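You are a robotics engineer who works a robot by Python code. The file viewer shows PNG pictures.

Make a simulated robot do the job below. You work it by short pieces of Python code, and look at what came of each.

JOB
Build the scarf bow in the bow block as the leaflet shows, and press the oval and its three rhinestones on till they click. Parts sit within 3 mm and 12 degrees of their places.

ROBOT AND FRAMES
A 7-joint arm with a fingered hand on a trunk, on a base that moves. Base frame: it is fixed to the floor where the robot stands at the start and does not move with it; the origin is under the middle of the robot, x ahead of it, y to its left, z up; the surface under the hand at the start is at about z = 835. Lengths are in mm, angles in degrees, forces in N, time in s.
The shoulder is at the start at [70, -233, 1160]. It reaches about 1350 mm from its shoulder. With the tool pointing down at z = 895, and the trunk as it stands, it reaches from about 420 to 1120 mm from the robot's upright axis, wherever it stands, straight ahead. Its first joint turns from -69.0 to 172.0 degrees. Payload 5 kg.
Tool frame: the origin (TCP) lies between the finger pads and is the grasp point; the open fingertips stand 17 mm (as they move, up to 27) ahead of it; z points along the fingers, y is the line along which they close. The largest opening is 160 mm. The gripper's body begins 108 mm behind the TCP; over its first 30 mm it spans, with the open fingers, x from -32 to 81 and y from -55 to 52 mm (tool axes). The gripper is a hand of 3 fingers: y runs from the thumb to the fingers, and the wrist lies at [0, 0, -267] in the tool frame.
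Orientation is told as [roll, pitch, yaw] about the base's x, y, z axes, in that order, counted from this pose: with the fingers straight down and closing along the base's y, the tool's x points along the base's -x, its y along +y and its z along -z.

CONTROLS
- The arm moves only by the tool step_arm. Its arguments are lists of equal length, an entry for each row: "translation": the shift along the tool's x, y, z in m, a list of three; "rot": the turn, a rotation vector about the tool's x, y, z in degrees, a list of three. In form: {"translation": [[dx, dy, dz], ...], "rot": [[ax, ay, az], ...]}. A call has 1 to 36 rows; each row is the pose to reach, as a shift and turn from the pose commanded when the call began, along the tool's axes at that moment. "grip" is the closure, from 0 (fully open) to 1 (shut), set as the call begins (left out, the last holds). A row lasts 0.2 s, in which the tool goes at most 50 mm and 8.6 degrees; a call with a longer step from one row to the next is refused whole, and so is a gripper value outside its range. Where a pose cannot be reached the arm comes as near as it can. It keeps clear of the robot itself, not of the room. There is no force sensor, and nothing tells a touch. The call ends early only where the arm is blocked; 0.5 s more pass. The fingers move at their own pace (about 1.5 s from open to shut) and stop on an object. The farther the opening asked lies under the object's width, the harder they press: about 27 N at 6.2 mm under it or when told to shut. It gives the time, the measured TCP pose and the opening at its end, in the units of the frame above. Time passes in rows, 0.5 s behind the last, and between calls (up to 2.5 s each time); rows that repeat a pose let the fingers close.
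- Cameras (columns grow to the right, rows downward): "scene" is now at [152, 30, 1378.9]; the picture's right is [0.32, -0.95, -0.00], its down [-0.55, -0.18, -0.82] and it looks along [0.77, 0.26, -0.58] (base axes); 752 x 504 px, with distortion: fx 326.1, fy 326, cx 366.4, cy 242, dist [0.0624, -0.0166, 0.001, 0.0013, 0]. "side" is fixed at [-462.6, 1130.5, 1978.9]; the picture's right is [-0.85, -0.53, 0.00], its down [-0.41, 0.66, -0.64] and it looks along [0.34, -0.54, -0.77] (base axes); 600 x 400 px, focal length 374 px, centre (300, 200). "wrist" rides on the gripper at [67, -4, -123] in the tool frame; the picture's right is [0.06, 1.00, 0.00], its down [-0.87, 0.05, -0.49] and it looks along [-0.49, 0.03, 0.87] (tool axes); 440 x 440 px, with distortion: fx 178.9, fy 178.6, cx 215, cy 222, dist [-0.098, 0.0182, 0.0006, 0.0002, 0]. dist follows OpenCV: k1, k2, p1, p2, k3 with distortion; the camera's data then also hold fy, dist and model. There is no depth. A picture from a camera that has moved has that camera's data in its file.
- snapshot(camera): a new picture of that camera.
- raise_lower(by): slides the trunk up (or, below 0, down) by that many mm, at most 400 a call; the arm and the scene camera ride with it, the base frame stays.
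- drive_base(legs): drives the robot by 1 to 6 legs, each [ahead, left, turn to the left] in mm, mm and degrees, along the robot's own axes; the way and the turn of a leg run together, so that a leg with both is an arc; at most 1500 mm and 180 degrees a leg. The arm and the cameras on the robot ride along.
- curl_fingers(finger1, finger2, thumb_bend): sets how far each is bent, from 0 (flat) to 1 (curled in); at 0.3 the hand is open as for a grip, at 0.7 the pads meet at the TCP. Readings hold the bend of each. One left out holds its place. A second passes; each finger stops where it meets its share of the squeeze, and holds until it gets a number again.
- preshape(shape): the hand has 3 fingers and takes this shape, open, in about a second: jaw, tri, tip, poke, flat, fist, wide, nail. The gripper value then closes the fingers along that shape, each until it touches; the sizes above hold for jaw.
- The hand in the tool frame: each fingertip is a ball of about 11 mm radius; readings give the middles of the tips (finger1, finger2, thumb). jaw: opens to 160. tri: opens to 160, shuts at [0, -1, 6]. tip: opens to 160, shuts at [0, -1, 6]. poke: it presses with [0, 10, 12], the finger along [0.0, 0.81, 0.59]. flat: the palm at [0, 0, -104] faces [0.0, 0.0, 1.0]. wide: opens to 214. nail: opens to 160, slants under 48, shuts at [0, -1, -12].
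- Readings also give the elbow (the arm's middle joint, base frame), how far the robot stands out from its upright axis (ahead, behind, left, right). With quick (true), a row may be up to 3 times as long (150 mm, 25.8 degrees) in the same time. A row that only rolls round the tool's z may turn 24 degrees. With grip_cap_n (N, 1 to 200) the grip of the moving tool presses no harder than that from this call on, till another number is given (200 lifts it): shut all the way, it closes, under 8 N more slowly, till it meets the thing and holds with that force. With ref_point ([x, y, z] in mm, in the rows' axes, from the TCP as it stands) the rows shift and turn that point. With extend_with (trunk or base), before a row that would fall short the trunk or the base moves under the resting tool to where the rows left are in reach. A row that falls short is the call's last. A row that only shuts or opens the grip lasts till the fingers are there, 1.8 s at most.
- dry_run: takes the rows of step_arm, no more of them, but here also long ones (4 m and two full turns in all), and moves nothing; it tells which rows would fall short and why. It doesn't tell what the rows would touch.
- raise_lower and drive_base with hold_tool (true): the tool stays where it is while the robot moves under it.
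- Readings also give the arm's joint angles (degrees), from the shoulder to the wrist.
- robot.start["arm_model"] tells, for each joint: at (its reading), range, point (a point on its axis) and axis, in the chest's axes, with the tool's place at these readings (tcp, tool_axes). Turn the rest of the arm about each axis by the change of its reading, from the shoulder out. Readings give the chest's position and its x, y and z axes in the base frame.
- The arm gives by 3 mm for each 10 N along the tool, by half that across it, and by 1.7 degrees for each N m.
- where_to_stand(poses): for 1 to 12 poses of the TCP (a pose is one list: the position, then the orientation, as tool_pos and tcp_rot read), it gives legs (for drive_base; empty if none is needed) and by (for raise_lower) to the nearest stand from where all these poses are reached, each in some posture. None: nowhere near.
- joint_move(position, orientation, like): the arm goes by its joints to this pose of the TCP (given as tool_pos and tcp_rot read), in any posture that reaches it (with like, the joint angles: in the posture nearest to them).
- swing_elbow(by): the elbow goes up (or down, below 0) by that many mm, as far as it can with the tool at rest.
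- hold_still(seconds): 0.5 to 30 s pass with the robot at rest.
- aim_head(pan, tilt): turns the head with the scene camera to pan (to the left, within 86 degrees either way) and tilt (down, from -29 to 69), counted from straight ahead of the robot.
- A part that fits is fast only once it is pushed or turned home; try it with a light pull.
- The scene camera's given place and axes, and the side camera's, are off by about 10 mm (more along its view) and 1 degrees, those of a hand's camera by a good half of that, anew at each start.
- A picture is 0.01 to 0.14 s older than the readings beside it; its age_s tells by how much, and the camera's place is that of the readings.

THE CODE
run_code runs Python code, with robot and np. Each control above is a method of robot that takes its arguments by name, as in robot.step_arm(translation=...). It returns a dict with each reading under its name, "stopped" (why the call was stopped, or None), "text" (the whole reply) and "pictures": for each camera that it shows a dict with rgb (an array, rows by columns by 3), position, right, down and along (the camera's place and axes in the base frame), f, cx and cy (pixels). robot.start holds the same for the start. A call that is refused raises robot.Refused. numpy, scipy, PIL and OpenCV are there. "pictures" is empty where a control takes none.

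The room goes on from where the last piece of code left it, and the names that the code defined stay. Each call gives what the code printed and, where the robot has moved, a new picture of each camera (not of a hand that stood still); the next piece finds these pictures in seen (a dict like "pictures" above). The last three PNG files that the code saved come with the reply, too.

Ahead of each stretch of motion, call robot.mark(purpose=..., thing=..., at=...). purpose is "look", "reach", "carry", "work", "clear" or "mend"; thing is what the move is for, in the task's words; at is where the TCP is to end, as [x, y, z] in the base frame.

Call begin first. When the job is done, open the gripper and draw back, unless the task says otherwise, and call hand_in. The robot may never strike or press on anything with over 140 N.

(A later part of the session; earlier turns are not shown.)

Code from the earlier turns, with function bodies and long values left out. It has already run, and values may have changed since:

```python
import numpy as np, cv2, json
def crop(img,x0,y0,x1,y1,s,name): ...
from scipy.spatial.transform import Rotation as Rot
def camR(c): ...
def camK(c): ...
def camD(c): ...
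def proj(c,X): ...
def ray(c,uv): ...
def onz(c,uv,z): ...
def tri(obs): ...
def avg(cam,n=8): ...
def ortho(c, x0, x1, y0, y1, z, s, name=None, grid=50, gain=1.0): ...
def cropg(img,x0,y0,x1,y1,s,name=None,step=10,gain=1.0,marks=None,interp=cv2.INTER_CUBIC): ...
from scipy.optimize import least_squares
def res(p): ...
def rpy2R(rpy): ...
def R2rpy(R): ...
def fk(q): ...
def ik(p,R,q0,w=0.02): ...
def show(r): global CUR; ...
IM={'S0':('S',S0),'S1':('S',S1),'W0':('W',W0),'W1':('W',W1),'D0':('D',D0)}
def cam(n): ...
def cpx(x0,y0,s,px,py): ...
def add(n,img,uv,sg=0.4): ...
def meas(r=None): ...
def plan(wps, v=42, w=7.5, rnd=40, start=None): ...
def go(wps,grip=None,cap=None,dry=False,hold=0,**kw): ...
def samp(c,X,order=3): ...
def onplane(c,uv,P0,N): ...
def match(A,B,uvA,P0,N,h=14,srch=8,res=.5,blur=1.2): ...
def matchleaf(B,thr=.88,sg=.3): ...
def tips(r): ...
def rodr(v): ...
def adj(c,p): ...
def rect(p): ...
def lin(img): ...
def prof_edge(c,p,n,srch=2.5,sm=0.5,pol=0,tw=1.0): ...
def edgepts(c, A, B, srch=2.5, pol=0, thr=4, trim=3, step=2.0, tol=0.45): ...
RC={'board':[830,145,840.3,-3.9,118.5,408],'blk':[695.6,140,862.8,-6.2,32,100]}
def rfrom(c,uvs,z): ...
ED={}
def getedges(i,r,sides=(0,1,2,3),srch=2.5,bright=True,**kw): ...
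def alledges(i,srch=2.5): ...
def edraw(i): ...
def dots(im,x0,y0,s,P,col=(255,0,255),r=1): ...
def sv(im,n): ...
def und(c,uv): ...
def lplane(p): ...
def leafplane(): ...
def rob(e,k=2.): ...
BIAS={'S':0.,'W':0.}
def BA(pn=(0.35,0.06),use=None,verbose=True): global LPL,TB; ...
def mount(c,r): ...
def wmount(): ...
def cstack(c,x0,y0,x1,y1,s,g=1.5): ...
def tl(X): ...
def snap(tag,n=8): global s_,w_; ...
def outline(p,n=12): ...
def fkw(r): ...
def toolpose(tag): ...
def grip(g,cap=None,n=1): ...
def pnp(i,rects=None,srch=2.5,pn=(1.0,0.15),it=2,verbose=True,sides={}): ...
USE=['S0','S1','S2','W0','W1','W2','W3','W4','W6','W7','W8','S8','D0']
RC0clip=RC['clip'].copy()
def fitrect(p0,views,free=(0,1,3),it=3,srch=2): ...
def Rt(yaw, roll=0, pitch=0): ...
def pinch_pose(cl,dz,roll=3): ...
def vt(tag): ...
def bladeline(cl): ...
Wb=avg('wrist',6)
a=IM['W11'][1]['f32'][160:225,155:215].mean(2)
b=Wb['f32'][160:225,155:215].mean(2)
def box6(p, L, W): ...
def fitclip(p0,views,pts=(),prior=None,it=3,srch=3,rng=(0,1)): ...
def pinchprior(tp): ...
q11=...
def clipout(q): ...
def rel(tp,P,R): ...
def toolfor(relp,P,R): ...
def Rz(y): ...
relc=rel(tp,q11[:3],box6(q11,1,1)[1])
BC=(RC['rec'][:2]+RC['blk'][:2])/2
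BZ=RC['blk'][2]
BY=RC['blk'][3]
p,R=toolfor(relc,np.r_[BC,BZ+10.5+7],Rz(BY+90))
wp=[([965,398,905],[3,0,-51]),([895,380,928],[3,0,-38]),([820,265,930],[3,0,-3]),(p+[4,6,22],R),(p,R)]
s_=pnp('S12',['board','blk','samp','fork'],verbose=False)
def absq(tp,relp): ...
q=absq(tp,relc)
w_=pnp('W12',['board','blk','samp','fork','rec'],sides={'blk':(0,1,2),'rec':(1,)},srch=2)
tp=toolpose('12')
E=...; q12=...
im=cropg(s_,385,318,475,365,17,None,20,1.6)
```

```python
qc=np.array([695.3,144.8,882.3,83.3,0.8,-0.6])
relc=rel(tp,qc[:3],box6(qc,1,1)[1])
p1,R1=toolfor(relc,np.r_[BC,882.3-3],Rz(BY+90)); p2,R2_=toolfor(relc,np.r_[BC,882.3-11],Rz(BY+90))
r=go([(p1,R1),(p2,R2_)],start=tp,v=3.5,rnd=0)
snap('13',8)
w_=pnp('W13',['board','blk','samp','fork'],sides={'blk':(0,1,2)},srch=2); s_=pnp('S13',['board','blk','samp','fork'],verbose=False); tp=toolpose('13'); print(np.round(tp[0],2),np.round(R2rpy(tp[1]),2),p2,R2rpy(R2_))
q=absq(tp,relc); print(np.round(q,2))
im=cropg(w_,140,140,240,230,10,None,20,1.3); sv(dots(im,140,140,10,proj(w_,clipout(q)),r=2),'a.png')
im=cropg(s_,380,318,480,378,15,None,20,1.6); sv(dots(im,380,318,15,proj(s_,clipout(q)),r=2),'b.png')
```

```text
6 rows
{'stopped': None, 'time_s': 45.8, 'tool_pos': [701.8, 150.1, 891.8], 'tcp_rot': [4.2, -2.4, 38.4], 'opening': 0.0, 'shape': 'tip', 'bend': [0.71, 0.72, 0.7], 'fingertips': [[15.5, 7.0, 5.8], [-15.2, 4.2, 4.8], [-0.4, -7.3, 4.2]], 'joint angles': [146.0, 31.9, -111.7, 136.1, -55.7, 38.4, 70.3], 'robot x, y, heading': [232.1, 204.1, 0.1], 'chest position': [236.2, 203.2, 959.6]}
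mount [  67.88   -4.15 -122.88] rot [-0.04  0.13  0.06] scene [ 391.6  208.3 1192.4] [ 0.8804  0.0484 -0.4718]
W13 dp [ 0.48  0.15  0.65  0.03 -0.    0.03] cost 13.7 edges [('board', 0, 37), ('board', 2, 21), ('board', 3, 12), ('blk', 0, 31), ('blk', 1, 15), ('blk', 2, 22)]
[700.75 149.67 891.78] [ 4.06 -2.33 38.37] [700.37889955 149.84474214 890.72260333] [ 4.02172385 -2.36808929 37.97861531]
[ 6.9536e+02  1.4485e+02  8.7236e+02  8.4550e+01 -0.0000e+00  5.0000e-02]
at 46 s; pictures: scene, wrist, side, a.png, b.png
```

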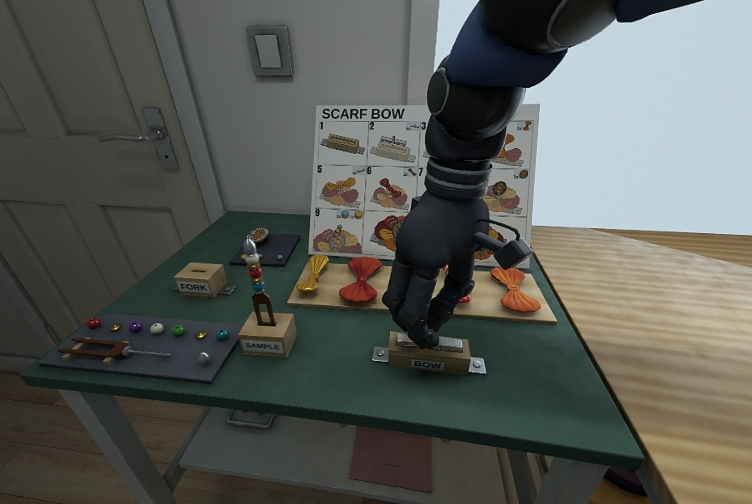

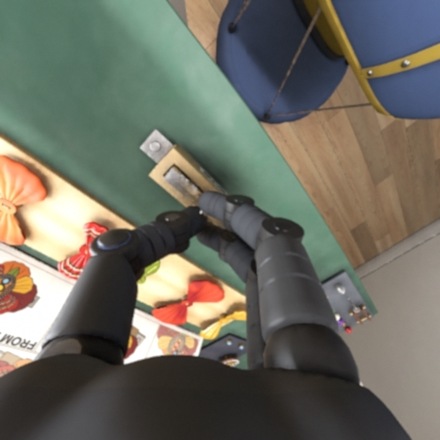

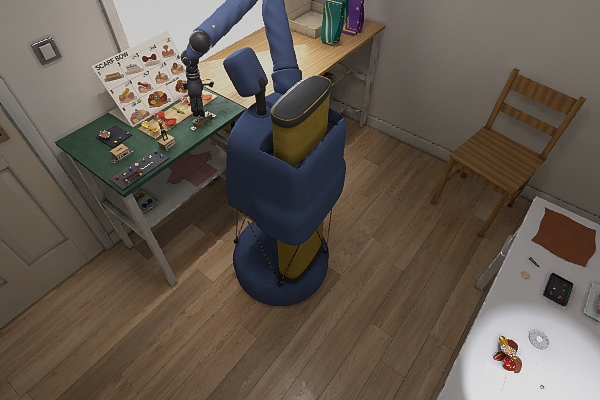

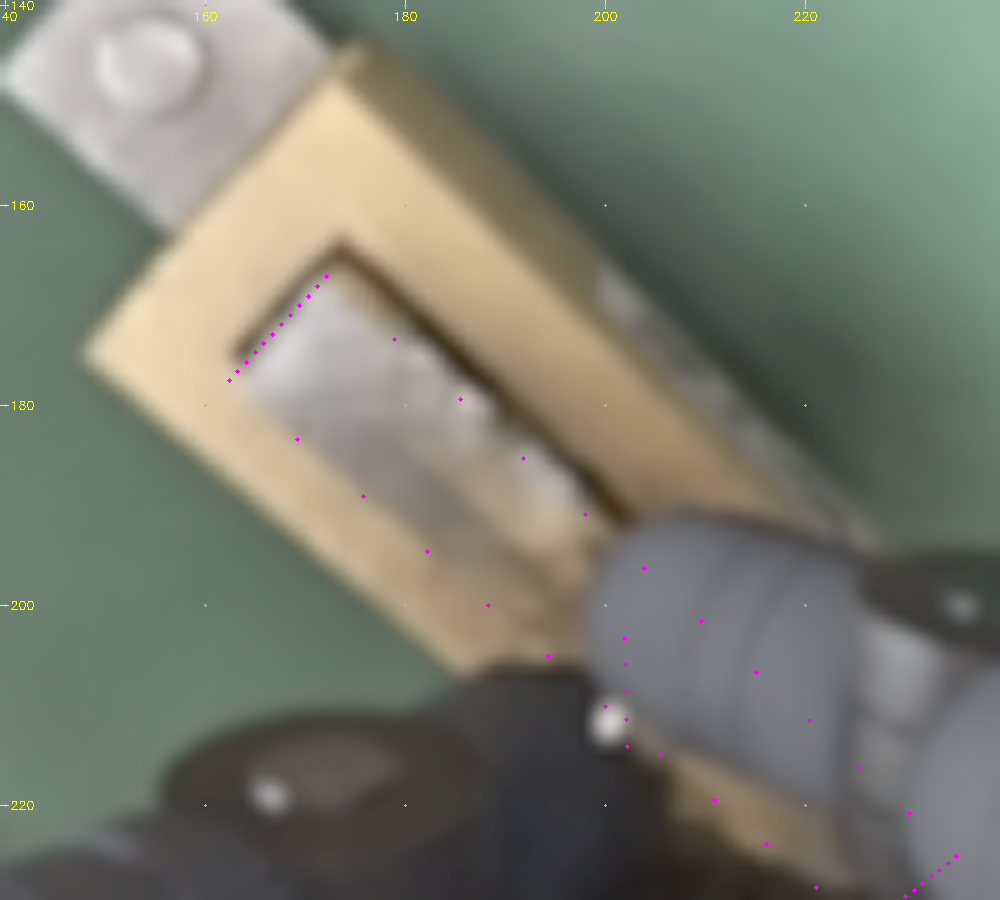

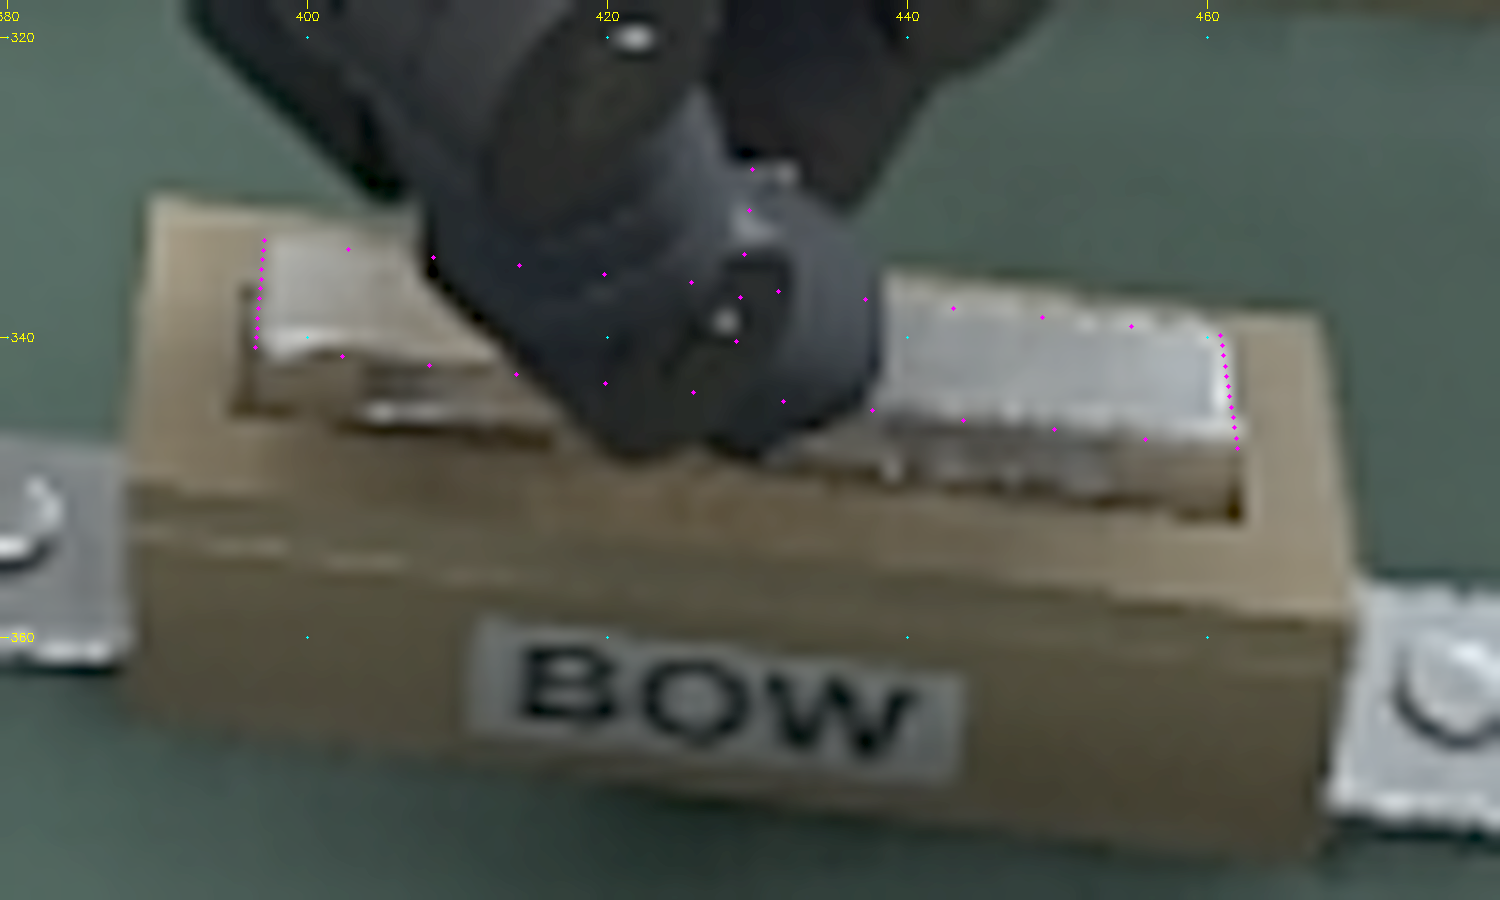

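```python
KN={'yel':[855.5,323],'red':[849.5,235],'grn':[843,148],'str':[838,70],'org':[832,-14]}
def strip(k,views,z,h=22,s=9):
    out=[]
    for i in views:
        c=cam(i); x,y=KN[k][:2]
        im=ortho(c,x-h,x+h,y-h,y+h,z,s,None,grid=0,gain=1.5 if i[0]=='S' else 1.)
        for gx in range(-20,21,5):
            for gy in range(-20,21,5): cv2.circle(im,(int((h-gy)*s),int((h-gx)*s)),2 if (gx,gy)==(0,0) else 1,(0,255,255),-1)
        cv2.putText(im,i,(4,16),0,.6,(255,255,0),1); out.append(im)
    return np.hstack(out)
for i in ('W0','W1'): pass
sv(np.vstack([strip('yel',['W2','W4','W10','S1'],852),strip('red',['W2','W6','W10','S1'],852),strip('grn',['W2','W7','W1','S1'],852)]),'a.png')
sv(np.vstack([strip('str',['W1','W7','W12','S1'],852),strip('org',['W1','W7','W12','S1'],852)]),'b.png')
```

```text
at 46 s; pictures: a.png, b.png
```

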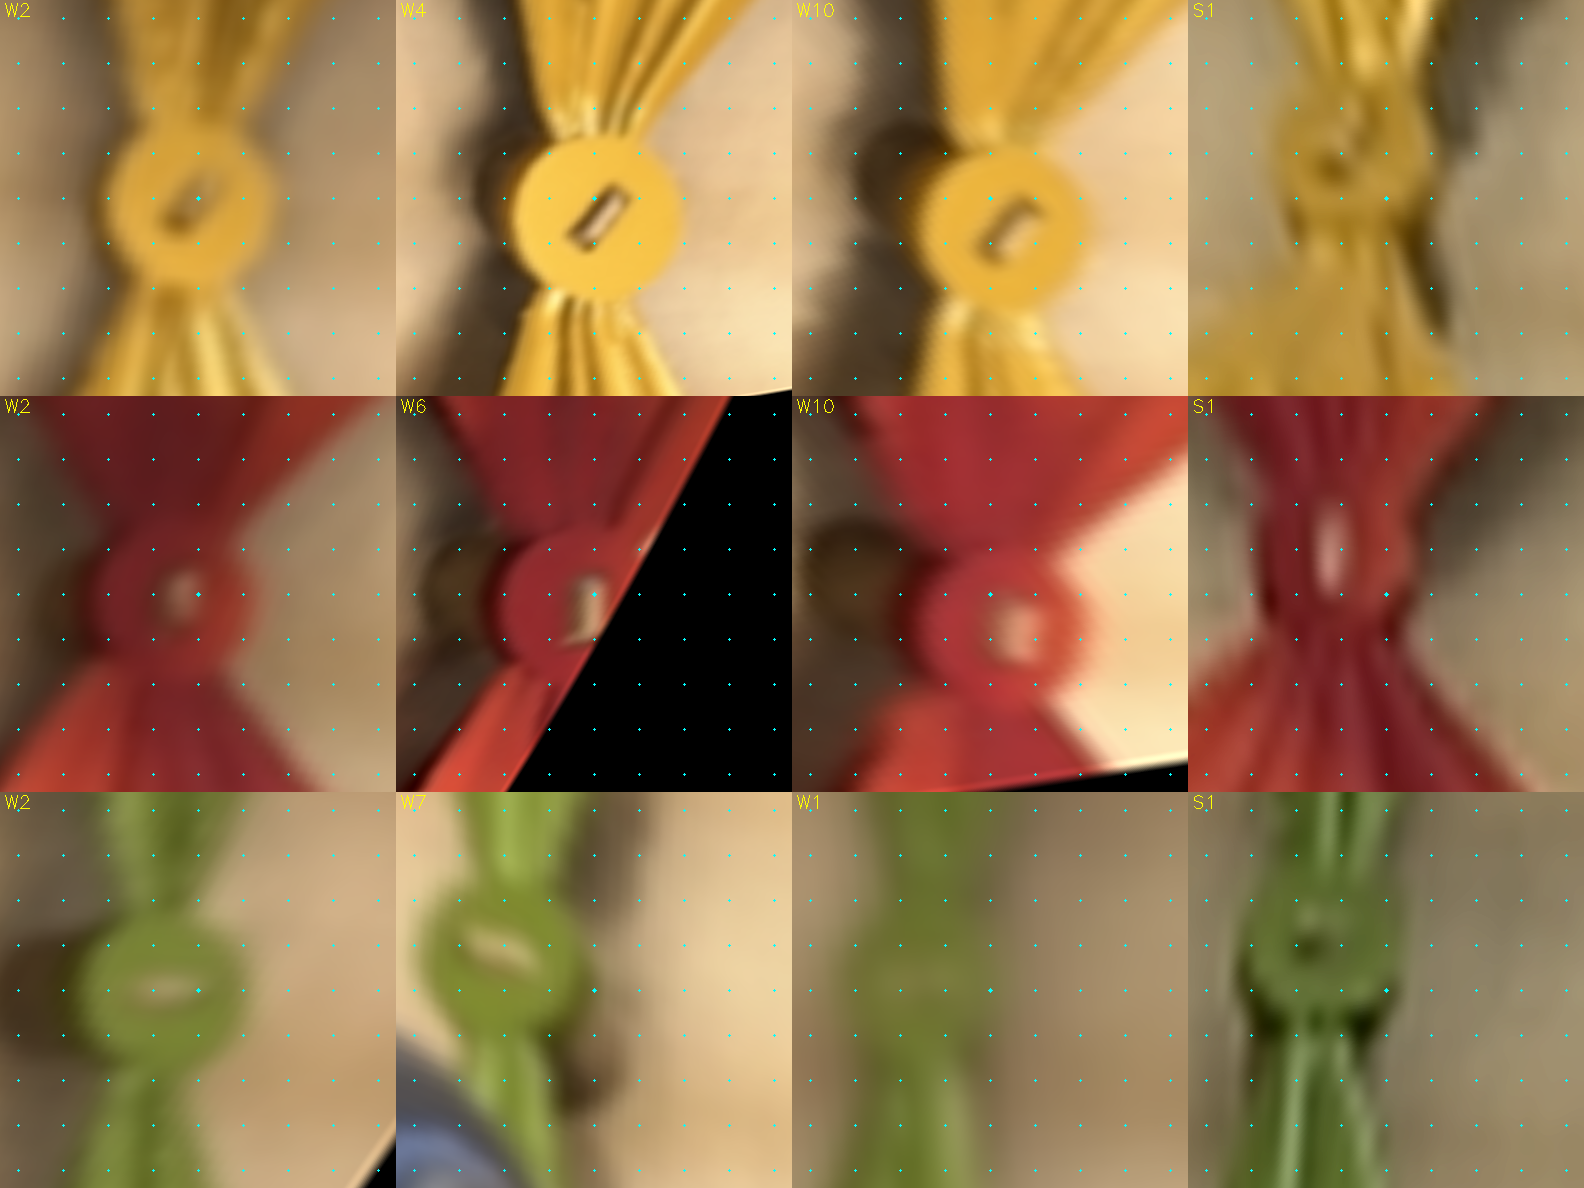

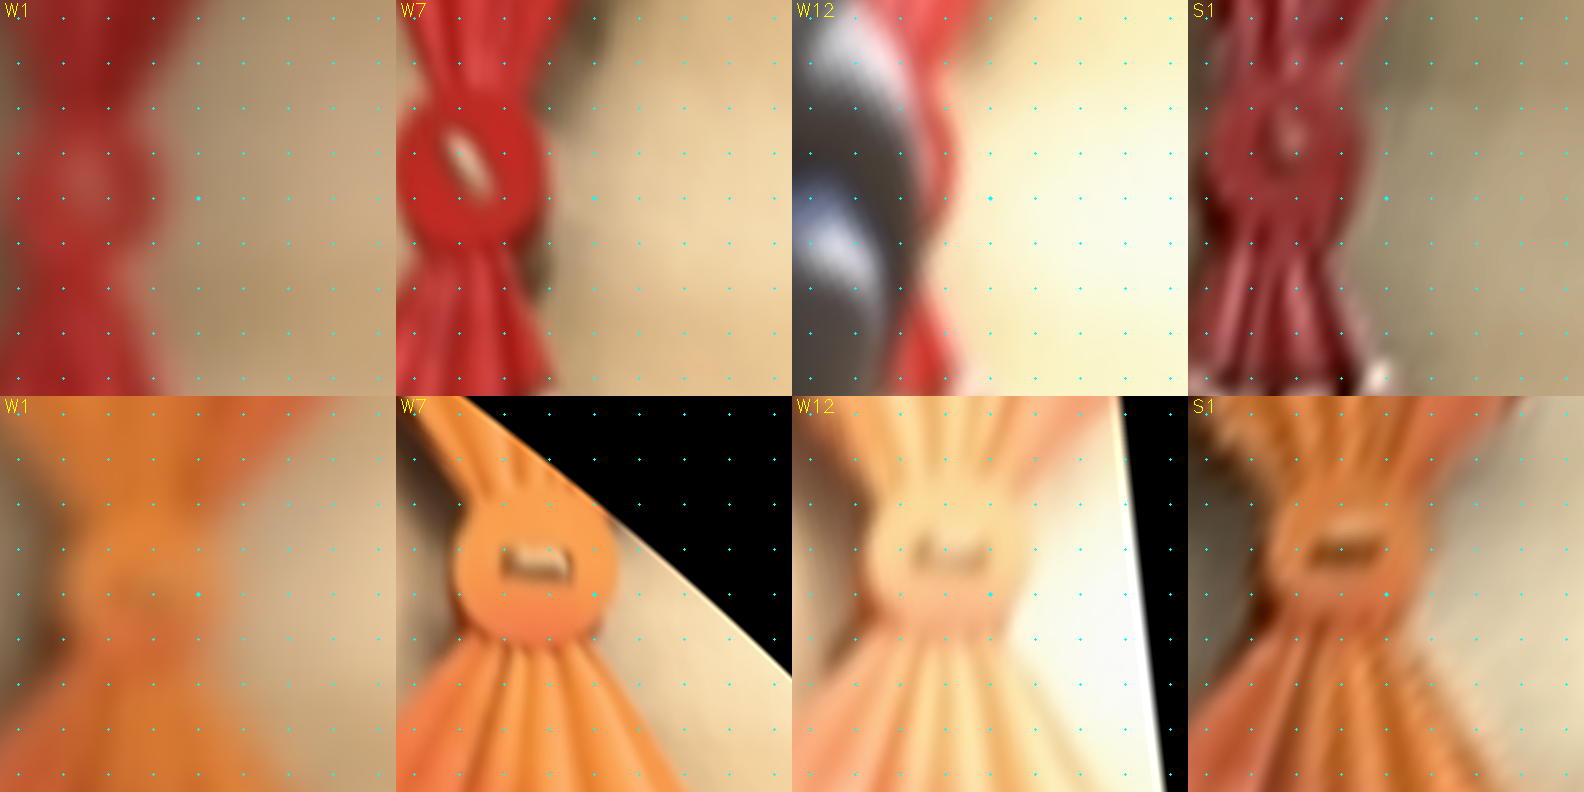

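```python
def fromortho(i,k,px,py,z=852,h=22,s=9):
    X=np.array([KN[k][0]+h-(py+.5)/s,KN[k][1]+h-(px+.5)/s,z]); return cam(i),proj(cam(i),X)
man={'yel':[('W2',190,205),('W4',204,216),('W10',213,228),('S1',162,150)],
'red':[('W2',178,201),('W6',184,214),('W10',211,234),('S1',147,162)],
'grn':[('W2',165,198),('W7',105,160),('S1',132,145)],
'str':[('W1',82,185),('W7',73,165),('S1',100,148)],
'org':[('W1',145,185),('W7',140,165),('W12',155,153),('S1',160,150)]}
K3={}
for k,v in man.items():
    X,e=tri([fromortho(i,k,a,b) for i,a,b in v]); K3[k]=X; print(k,np.round(X,2),[list(x) for x in e])
def full(k,views,z,hx=72,hy=45,s=4.4):
    out=[]
    for i in views:
        c=cam(i); x,y=K3[k][:2]
        im=ortho(c,x-hx,x+hx,y-hy,y+hy,z,s,None,grid=0,gain=1.5 if i[0]=='S' else 1.)
        for gx in range(-70,71,10):
            for gy in range(-40,41,10): cv2.circle(im,(int((hy-gy)*s),int((hx-gx)*s)),2 if (gx,gy)==(0,0) else 1,(0,255,255),-1)
        cv2.putText(im,i+' '+str(np.round(c['position']-K3[k]).astype(int)),(4,16),0,.5,(255,255,0),1); out.append(im)
    return np.hstack(out)
sv(np.vstack([full('red',['W1','W2','W11','W12'],855),full('yel',['W2','W6','W11','S1'],855)]),'a.png')
sv(np.vstack([full('org',['W1','W7','W12','S1'],855),full('str',['W1','W7','W11','S1'],855)]),'b.png')
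sv(full('grn',['W1','W2','W11','S1'],855),'c.png')
```

```text
yel [854.41 325.34 856.54] [[np.float64(-0.2), np.float64(0.1)], [np.float64(0.3), np.float64(-0.2)], [np.float64(0.0), np.float64(0.1)], [np.float64(-0.0), np.float64(0.0)]]
red [848.28 240.26 856.12] [[np.float64(-0.1), np.float64(-0.4)], [np.float64(-0.5), np.float64(-0.2)], [np.float64(0.7), np.float64(-0.1)], [np.float64(-0.0), np.float64(-0.2)]]
grn [843.04 155.78 856.06] [[np.float64(-0.1), np.float64(0.2)], [np.float64(0.2), np.float64(0.1)], [np.float64(0.1), np.float64(0.1)]]
str [837.81  82.85 856.22] [[np.float64(-0.2), np.float64(-0.1)], [np.float64(-0.2), np.float64(-0.0)], [np.float64(-0.3), np.float64(0.0)]]
org [831.97  -6.71 856.16] [[np.float64(-0.0), np.float64(-0.1)], [np.float64(-0.6), np.float64(-0.8)], [np.float64(0.0), np.float64(-0.2)], [np.float64(-0.4), np.float64(-0.1)]]
at 46 s; pictures: a.png, b.png, c.png
```

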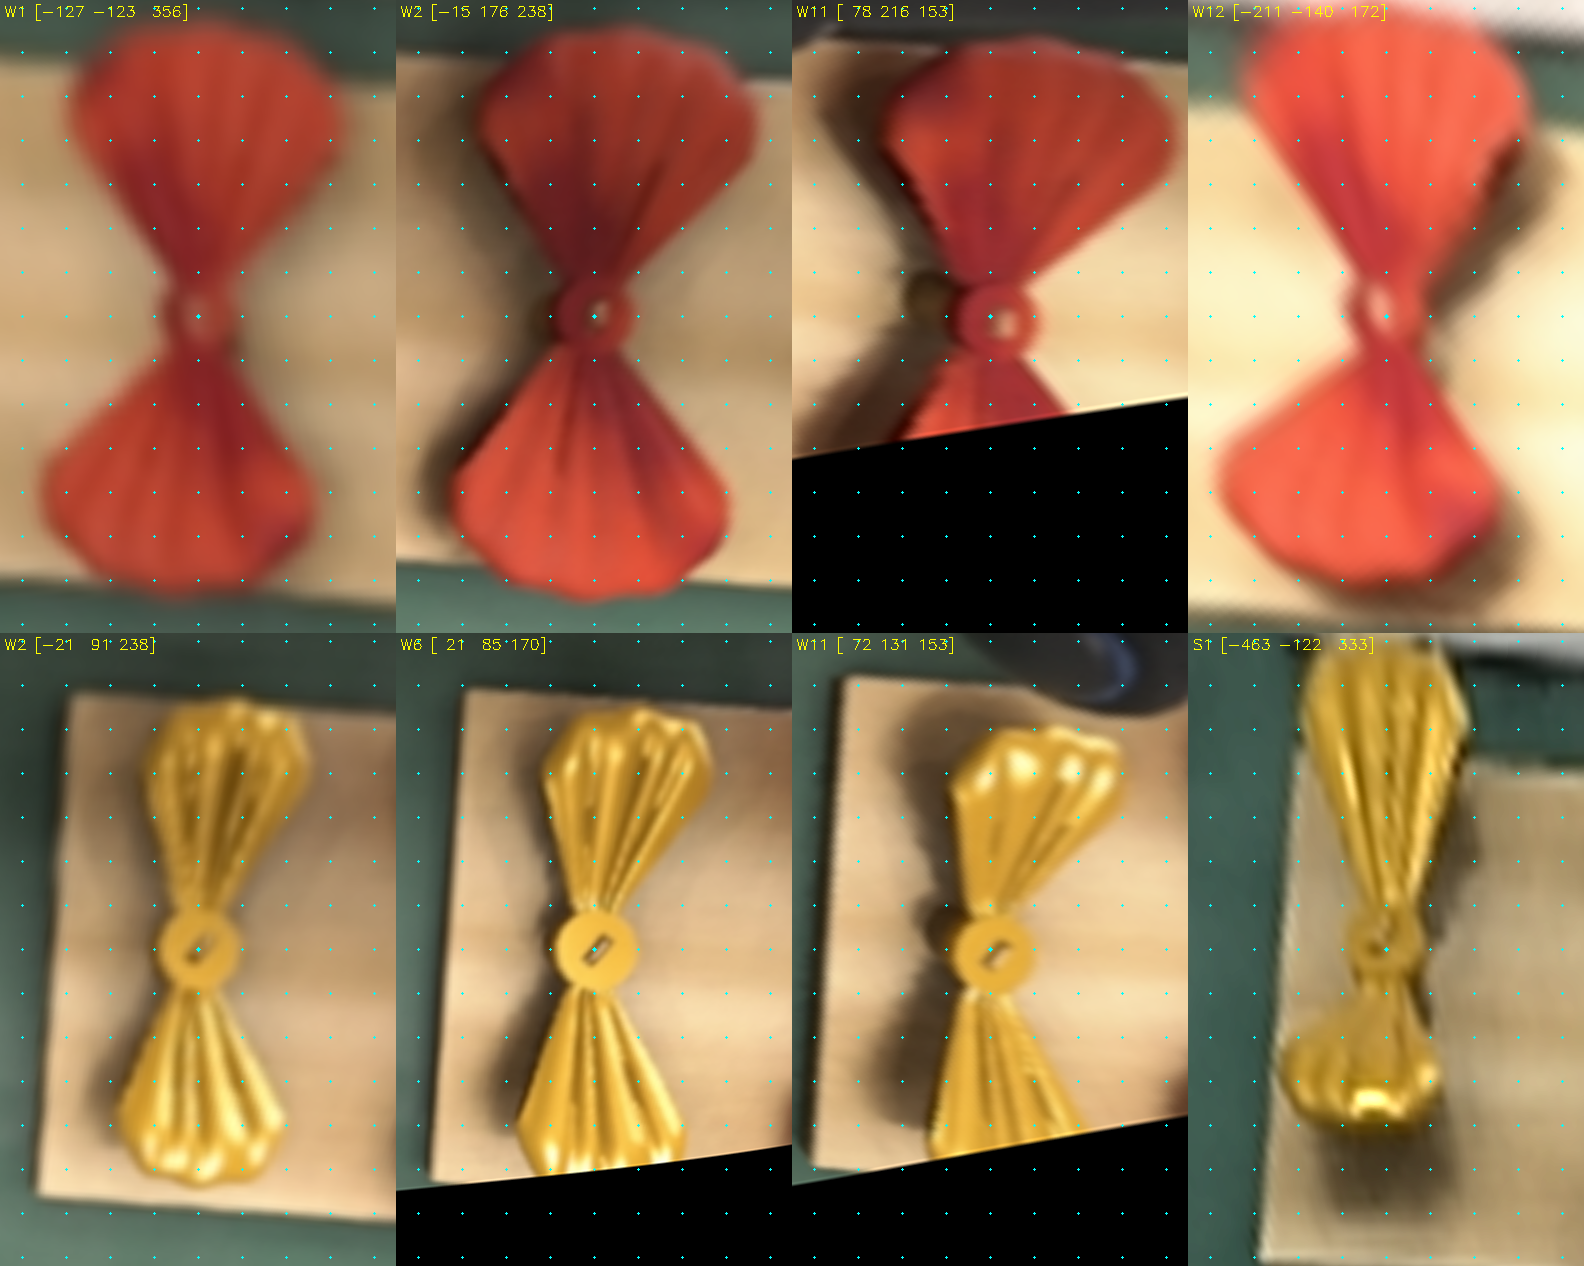

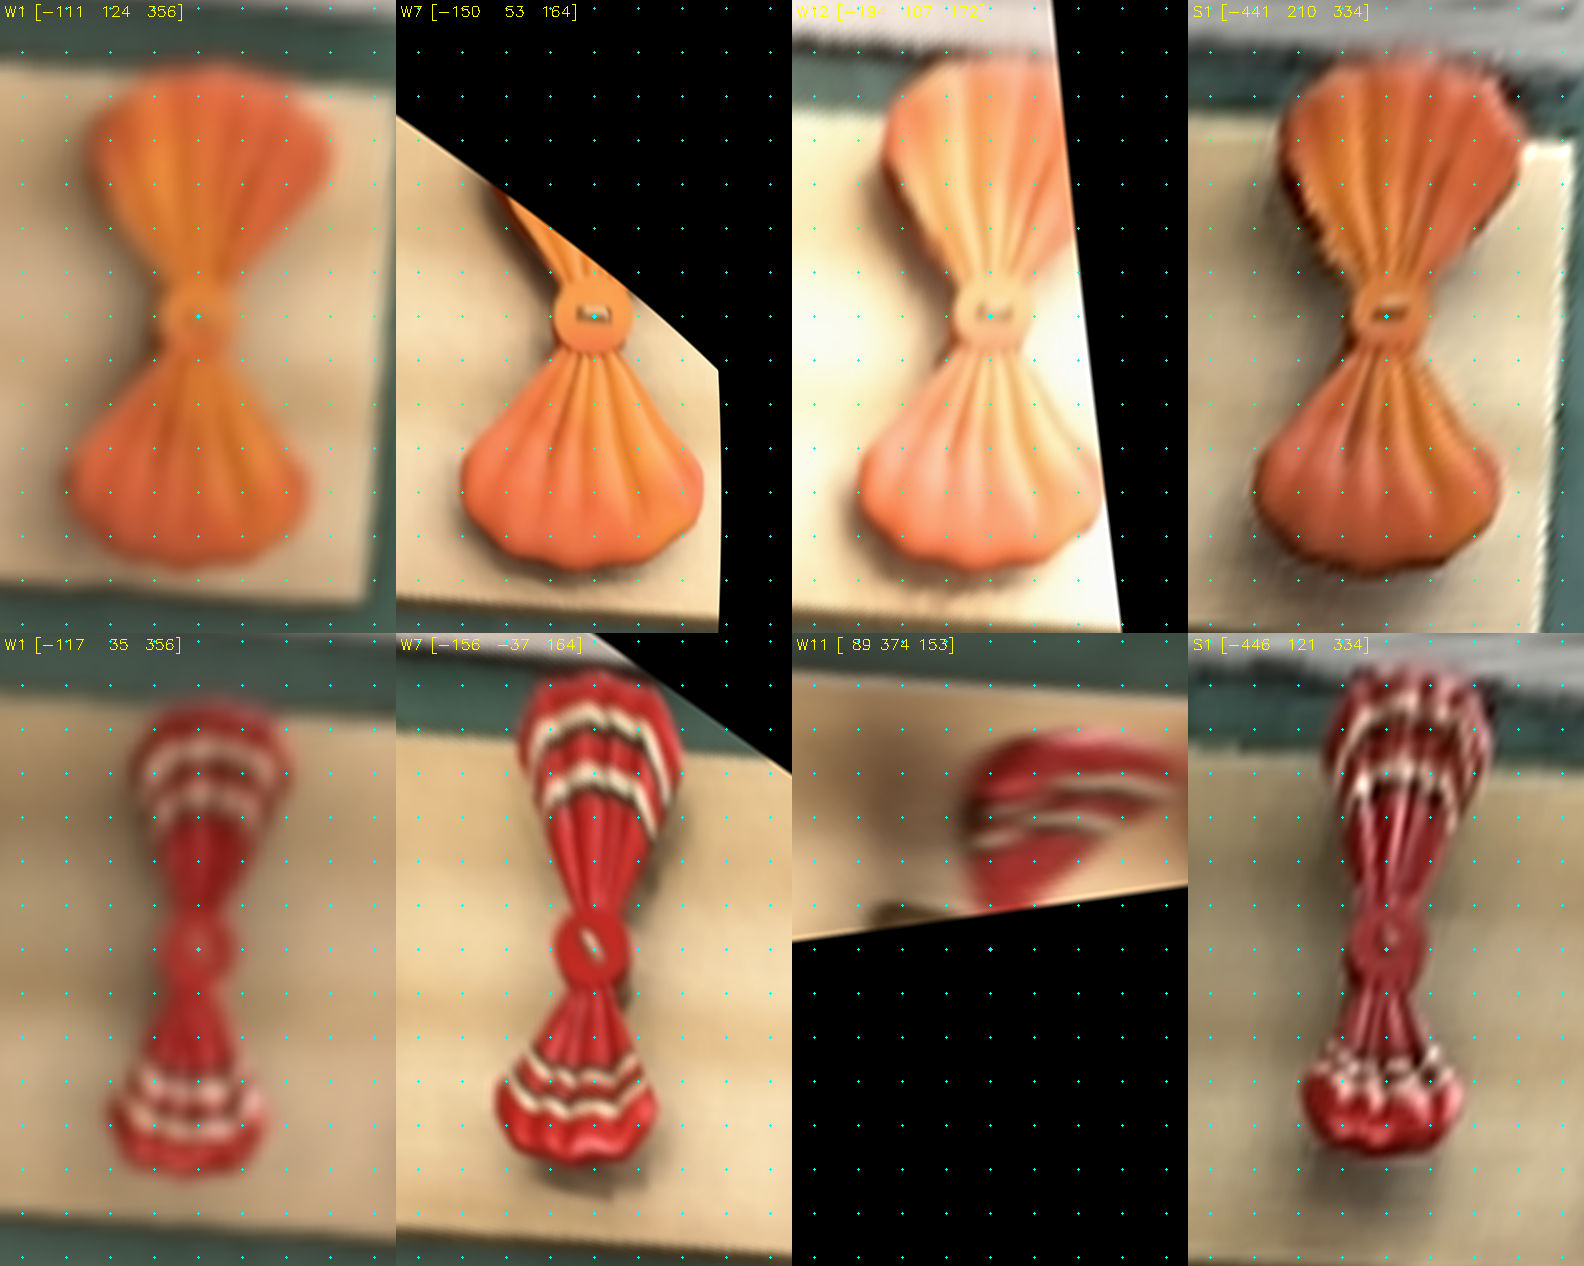

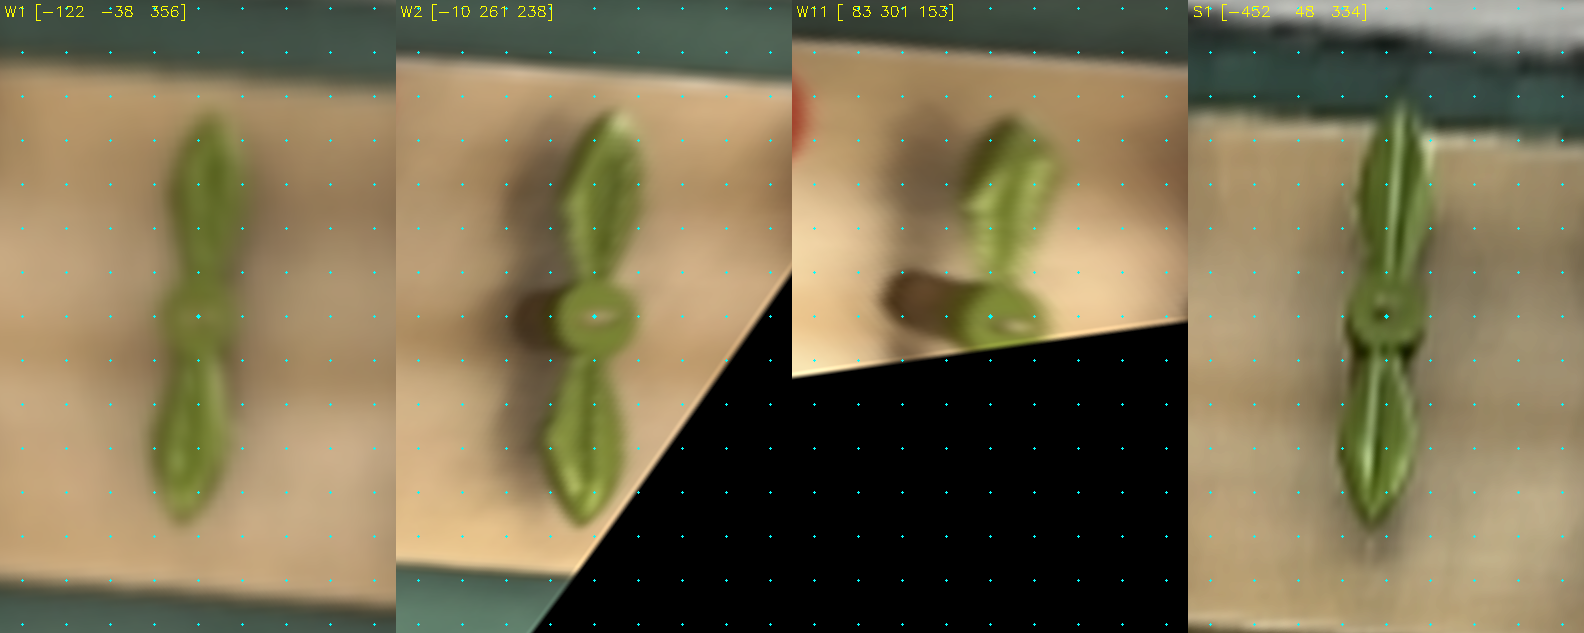

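```python
robot.mark(purpose='clear',thing='clip',at=[735,170,925])
tr,ro=plan([(tp[0]+[0,0,16],tp[1]),([738,170,925],[1.5,0,12])],start=tp,v=25,rnd=8)
tr=[[0,0,0]]+tr; ro=[[0,0,0]]+ro
r=robot.step_arm(translation=tr,rot=ro,grip=0.76); show(r)
snap('14',10)
w_=pnp('W14',['board','blk','samp','fork'],srch=2.5); s_=pnp('S14',['board','blk','samp','fork'],verbose=False); tp=toolpose('14'); print(np.round(tp[0],2),np.round(R2rpy(tp[1]),2))
q=np.r_[BC,872,BY+90,0,0]
u=proj(w_,q[:3]).astype(int)
im=cropg(w_,u[0]-70,u[1]-40,u[0]+70,u[1]+45,11,None,20,1.0); sv(dots(im,u[0]-70,u[1]-40,11,proj(w_,clipout(q)),r=2),'a.png')
im=cropg(s_,380,318,480,378,15,None,20,1.4); sv(dots(im,380,318,15,proj(s_,clipout(q)),r=2),'b.png')
```

```text
{'stopped': None, 'time_s': 48.8, 'tool_pos': [738.3, 169.9, 924.1], 'tcp_rot': [1.5, -0.2, 11.9], 'opening': 37.4, 'shape': 'tip', 'bend': [0.6, 0.6, 0.61], 'fingertips': [[14.3, 29.9, 6.4], [-14.6, 29.9, 5.9], [-1.1, -30.6, 4.7]], 'joint angles': [146.7, 27.2, -111.4, 128.8, -60.3, 42.2, 92.1], 'robot x, y, heading': [232.1, 204.1, 0.1], 'chest position': [236.7, 205.4, 957.8]}
mount [  66.76   -3.77 -123.37] rot [-0.14  0.19 -0.04] scene [ 391.7  208.9 1190.8] [ 0.8803  0.0481 -0.4719]
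W14 dp [-0.94  0.07 -0.16  0.04  0.14  0.05] cost 15.7 edges [('board', 0, 35), ('board', 1, 33), ('board', 2, 27), ('blk', 0, 49), ('blk', 1, 12), ('blk', 2, 45), ('blk', 3, 8), ('samp', 0, 13), ('samp', 1, 15), ('samp', 2, 14), ('samp', 3, 14), ('fork', 0, 7), ('fork', 1, 9), ('fork', 2, 7), ('fork', 3, 8)]
[737.81 169.21 925.11] [ 1.490e+00 -1.000e-02  1.181e+01]
at 49 s; pictures: scene, wrist, side, a.png, b.png
```

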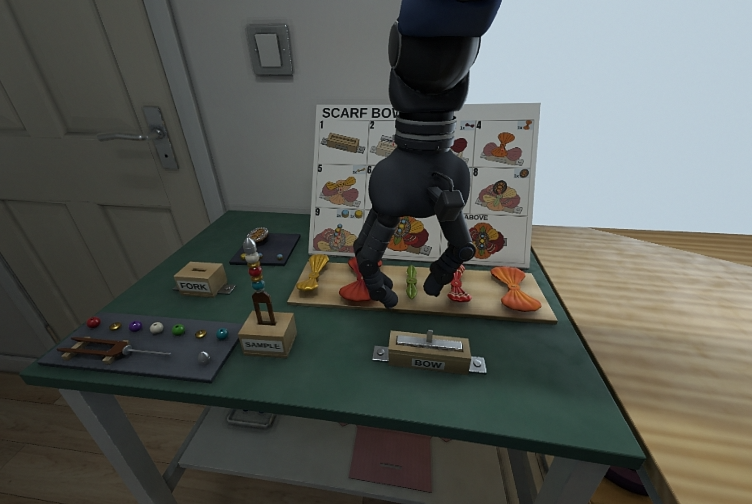

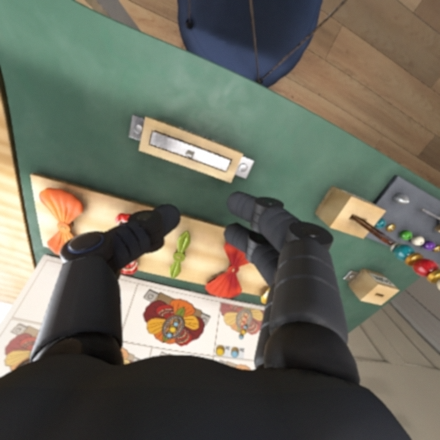

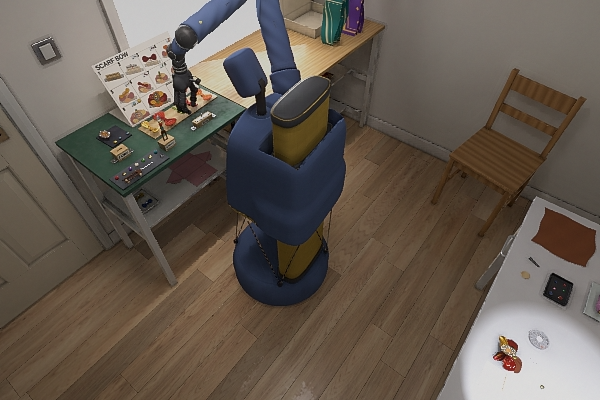

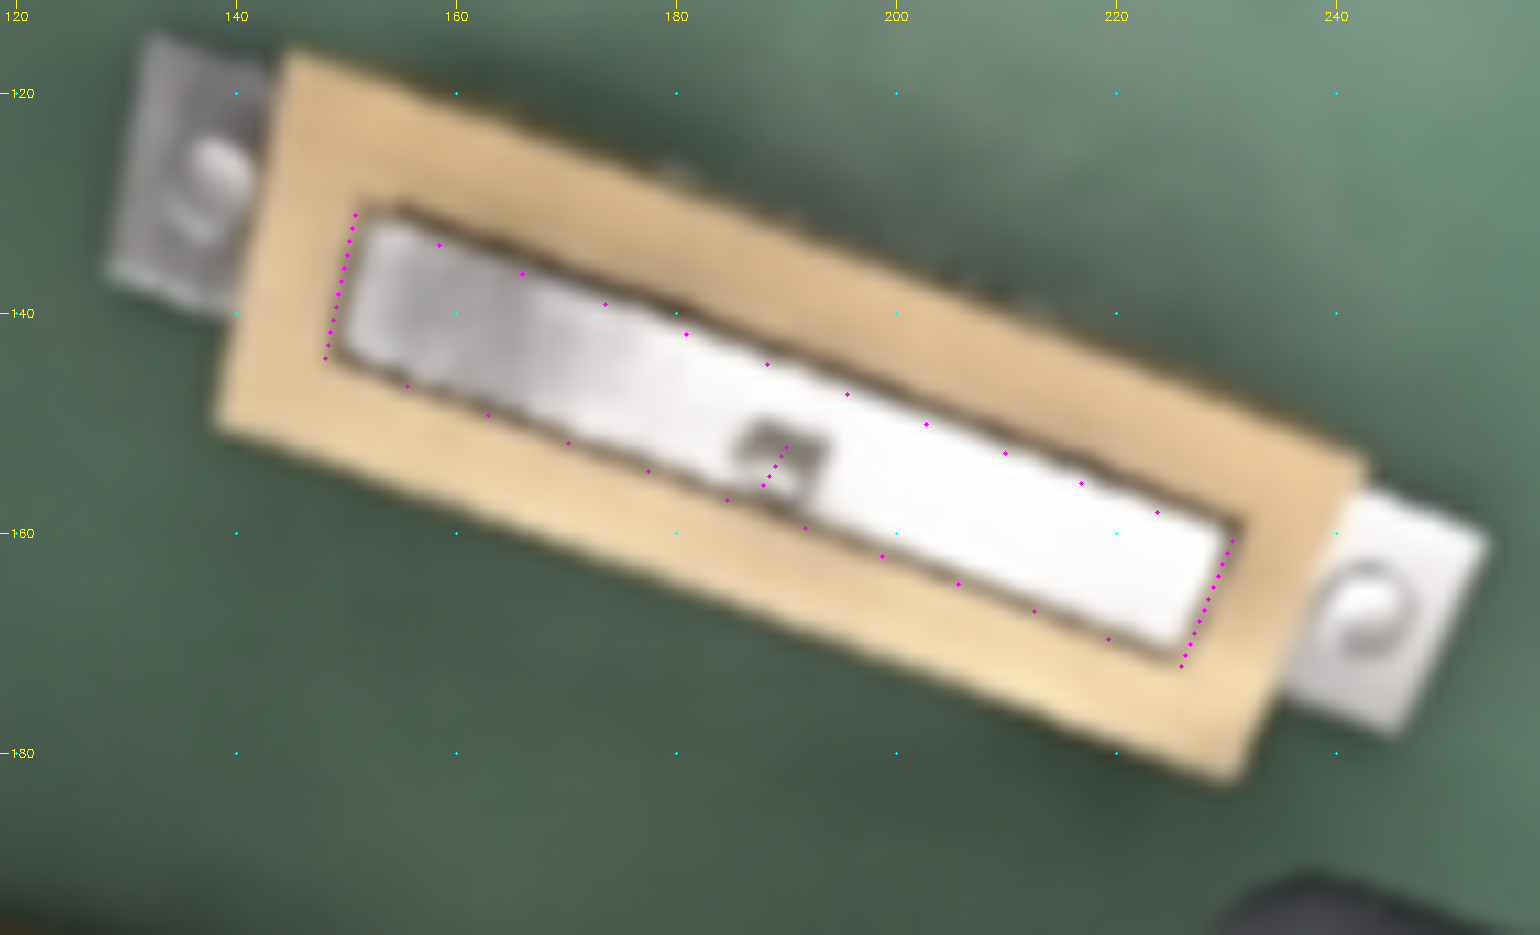

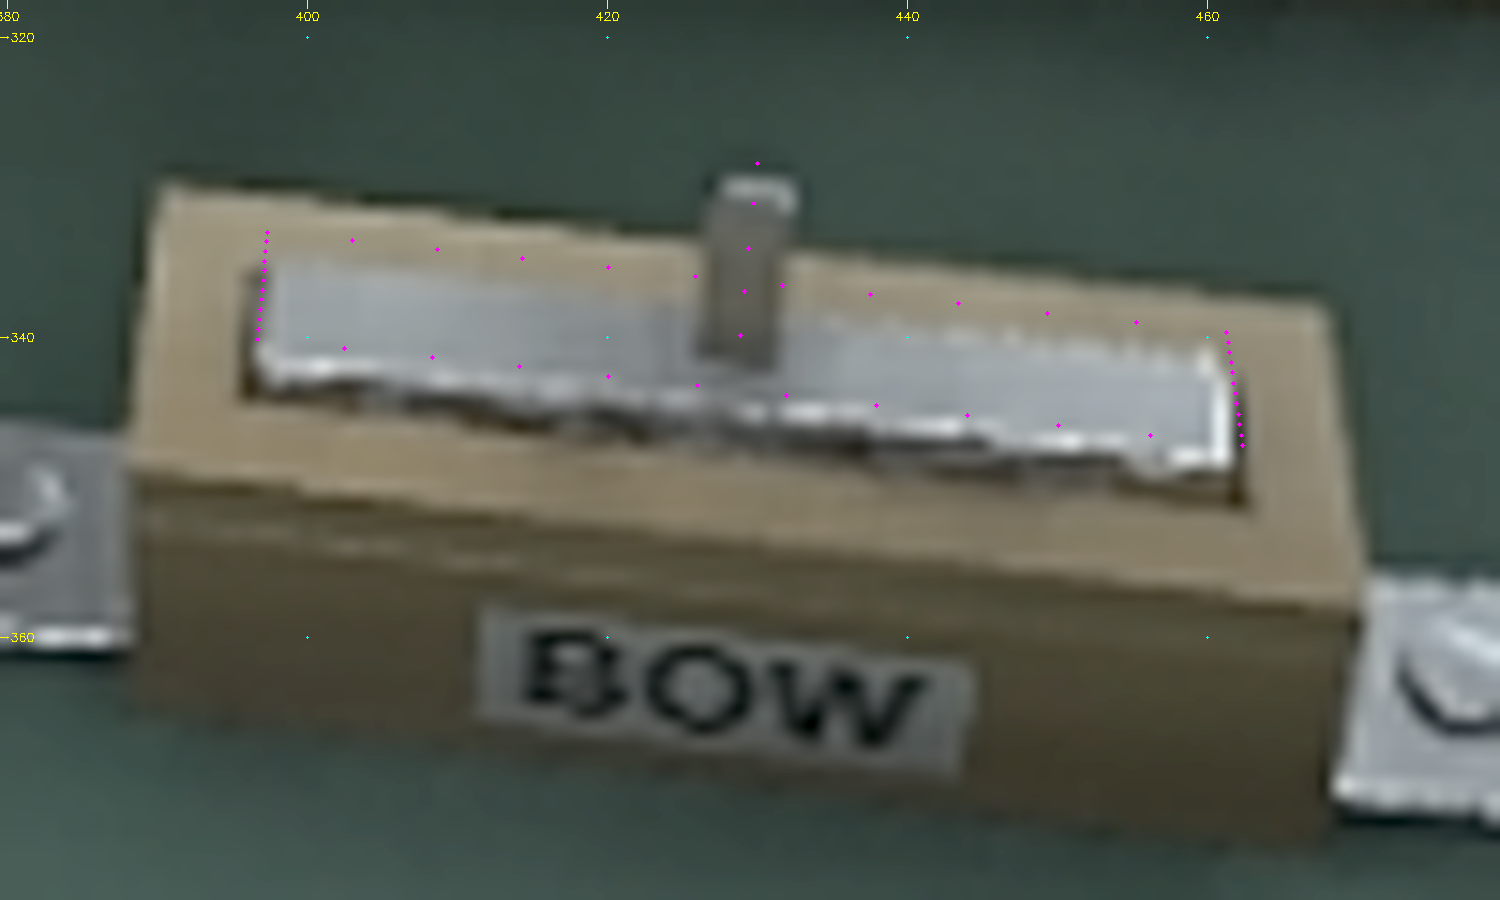

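```python
w_=pnp('W14',['board','blk','samp','fork'],srch=2,sides={'blk':(0,1,2)})
USE2=USE+['W12','W14','S14','W10']
for i in ('W14',): matchleaf(i)
matchleaf('S14',sg=.15)
for k in [k for k in ED if k[0] in('W12',) and k[1]=='rec']: ED.pop(k)
BA(use=USE2)
w_=cam('W14'); s_=cam('S14')
BC=(RC['rec'][:2]+RC['blk'][:2])/2; BZ=RC['blk'][2]; BY=RC['blk'][3]
q14,E=fitclip(np.r_[BC,BZ+3.2,BY+90,0,0],[('W14',[(0,0,1,-1),(2,0,1,-1),(1,0,.42,-1),(1,.58,1,-1),(3,0,1,-1)]),('S14',[(0,0,1,-1),(2,0,1,0),(1,0,.42,0),(1,.58,1,0),(3,0,1,-1)])],prior=lambda q,R:q[4:6]/.3,srch=1.5)
print(BC,BZ,BY+90)
def bladebox(q,h,w=7,t=2):
    R=box6(q,1,1)[1]; L=[[a*w/2,b*t/2,z] for a in(-1,1) for b in(-1,1) for z in (0,h)]; return q[:3]+np.array(L)@R.T
im=cropg(s_,415,322,445,352,30,None,10,1.4); sv(dots(im,415,322,30,proj(s_,np.r_[clipout(q14)[:48],bladebox(q14,20)]),r=3),'b.png')
im=cropg(w_,172,135,208,170,28,None,10,1.0); sv(dots(im,172,135,28,proj(w_,np.r_[clipout(q14)[:48],bladebox(q14,20)]),r=3),'a.png')
```

```text
W14 dp [-0.96  0.09 -0.18  0.05  0.15  0.05] cost 14.1 edges [('board', 0, 35), ('board', 1, 33), ('board', 2, 27), ('blk', 0, 49), ('blk', 1, 13), ('blk', 2, 45), ('samp', 0, 13), ('samp', 1, 15), ('samp', 2, 14), ('samp', 3, 14), ('fork', 0, 7), ('fork', 1, 9), ('fork', 2, 7), ('fork', 3, 8)]
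W14 leaf matches 9
S14 leaf matches 31
it 1 cost 513.7
S [ 4.56  2.44  0.78 -1.61 -0.14  0.95] +- [1.08 1.09 1.1  0.07 0.1  0.07]
D [-2.81 -2.06 -1.39  0.39  0.3  -0.17] +- [6.96 6.79 5.79 0.18 0.2  0.18]
W [ 10.46  -3.28 -10.14  -0.48  -0.11   0.57] +- [0.54 0.62 1.09 0.08 0.08 0.11]
S0 329 18.7 dp [-0.01  0.48 -0.16 -0.   -0.02 -0.  ]
S1 523 55.1 dp [-0.04 -0.07 -0.02 -0.01  0.   -0.  ]
S2 412 37.8 dp [-0.08 -0.07  0.07 -0.01  0.01 -0.  ]
W0 411 49.1 dp [ 0.71  0.46 -0.44 -0.06 -0.07  0.  ]
W1 402 62.2 dp [ 0.67  0.02 -0.03 -0.04 -0.04  0.07]
W2 346 47.2 dp [ 0.12  0.12 -0.56 -0.06 -0.08 -0.01]
W3 371 8.4 dp [-0.83 -0.51  0.14 -0.   -0.01 -0.01]
W4 299 9.4 dp [-0.27 -0.2  -0.2   0.04 -0.08 -0.  ]
W6 215 3.2 dp [-0.02  0.27  0.22 -0.02  0.03 -0.04]
W7 168 20.0 dp [ 0.27 -0.26  0.34  0.03  0.08 -0.11]
W8 521 65.4 dp [ 0.65  0.66 -0.09 -0.06  0.    0.06]
S8 509 47.4 dp [0.   0.03 0.02 0.01 0.   0.  ]
D0 120 8.4 dp [-0. -0. -0.  0.  0. -0.]
W12 146 13.0 dp [-0.92 -0.64  0.37  0.12 -0.01  0.07]
W14 313 16.2 dp [-0.48  0.11 -0.22  0.02  0.11  0.02]
S14 373 26.6 dp [ 0.13  0.06 -0.05  0.01 -0.01  0.01]
W10 107 1.0 dp [ 0.01 -0.2  -0.01  0.    0.02  0.01]
board [842.02 150.66 844.07  -4.03 119.47 409.23] +- [0.57 0.53 1.08 0.11]
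blk [694.82 145.42 865.95  -5.9   32.2  100.14] +- [0.61 0.62 1.09 0.13]
rec [694.64 145.18 865.87  -5.88  14.84  82.33] +- [0.62 0.62 1.09 0.13]
pad [973.8  446.11 842.09  -2.71 120.25 111.72] +- [20. 20. 20. 20.]
fork [838.38 515.16 876.97  -5.89  43.93  59.81] +- [0.84 0.71 1.06 0.15]
samp [715.18 360.3  876.6   -3.52  43.97  59.85] +- [0.7  0.67 1.07 0.17]
clip [980.3  410.64 853.67   3.48  80.34  12.27] +- [0.8  0.6  1.11 0.21]
tipbias [-0.1  0.5 -0.1 -0.4  1.  -0.3  1.1 -1.6  0.5] edge [-0.11 -0.24]
clip [ 6.9430e+02  1.4542e+02  8.6936e+02  8.4320e+01 -1.0000e-01  4.0000e-02] +- [0.15 0.13 0.25 0.27 0.27 0.3 ] cost 107.8 [('W14', 0, 10), ('W14', 2, 9), ('W14', 1, 32), ('W14', 1, 30), ('W14', 3, 60), ('S14', 0, 5), ('S14', 2, 4), ('S14', 1, 25), ('S14', 1, 24), ('S14', 3, 59)]
[694.7300115  145.29968325] 865.9507089569782 84.10358134610863
at 49 s; pictures: b.png, a.png
```

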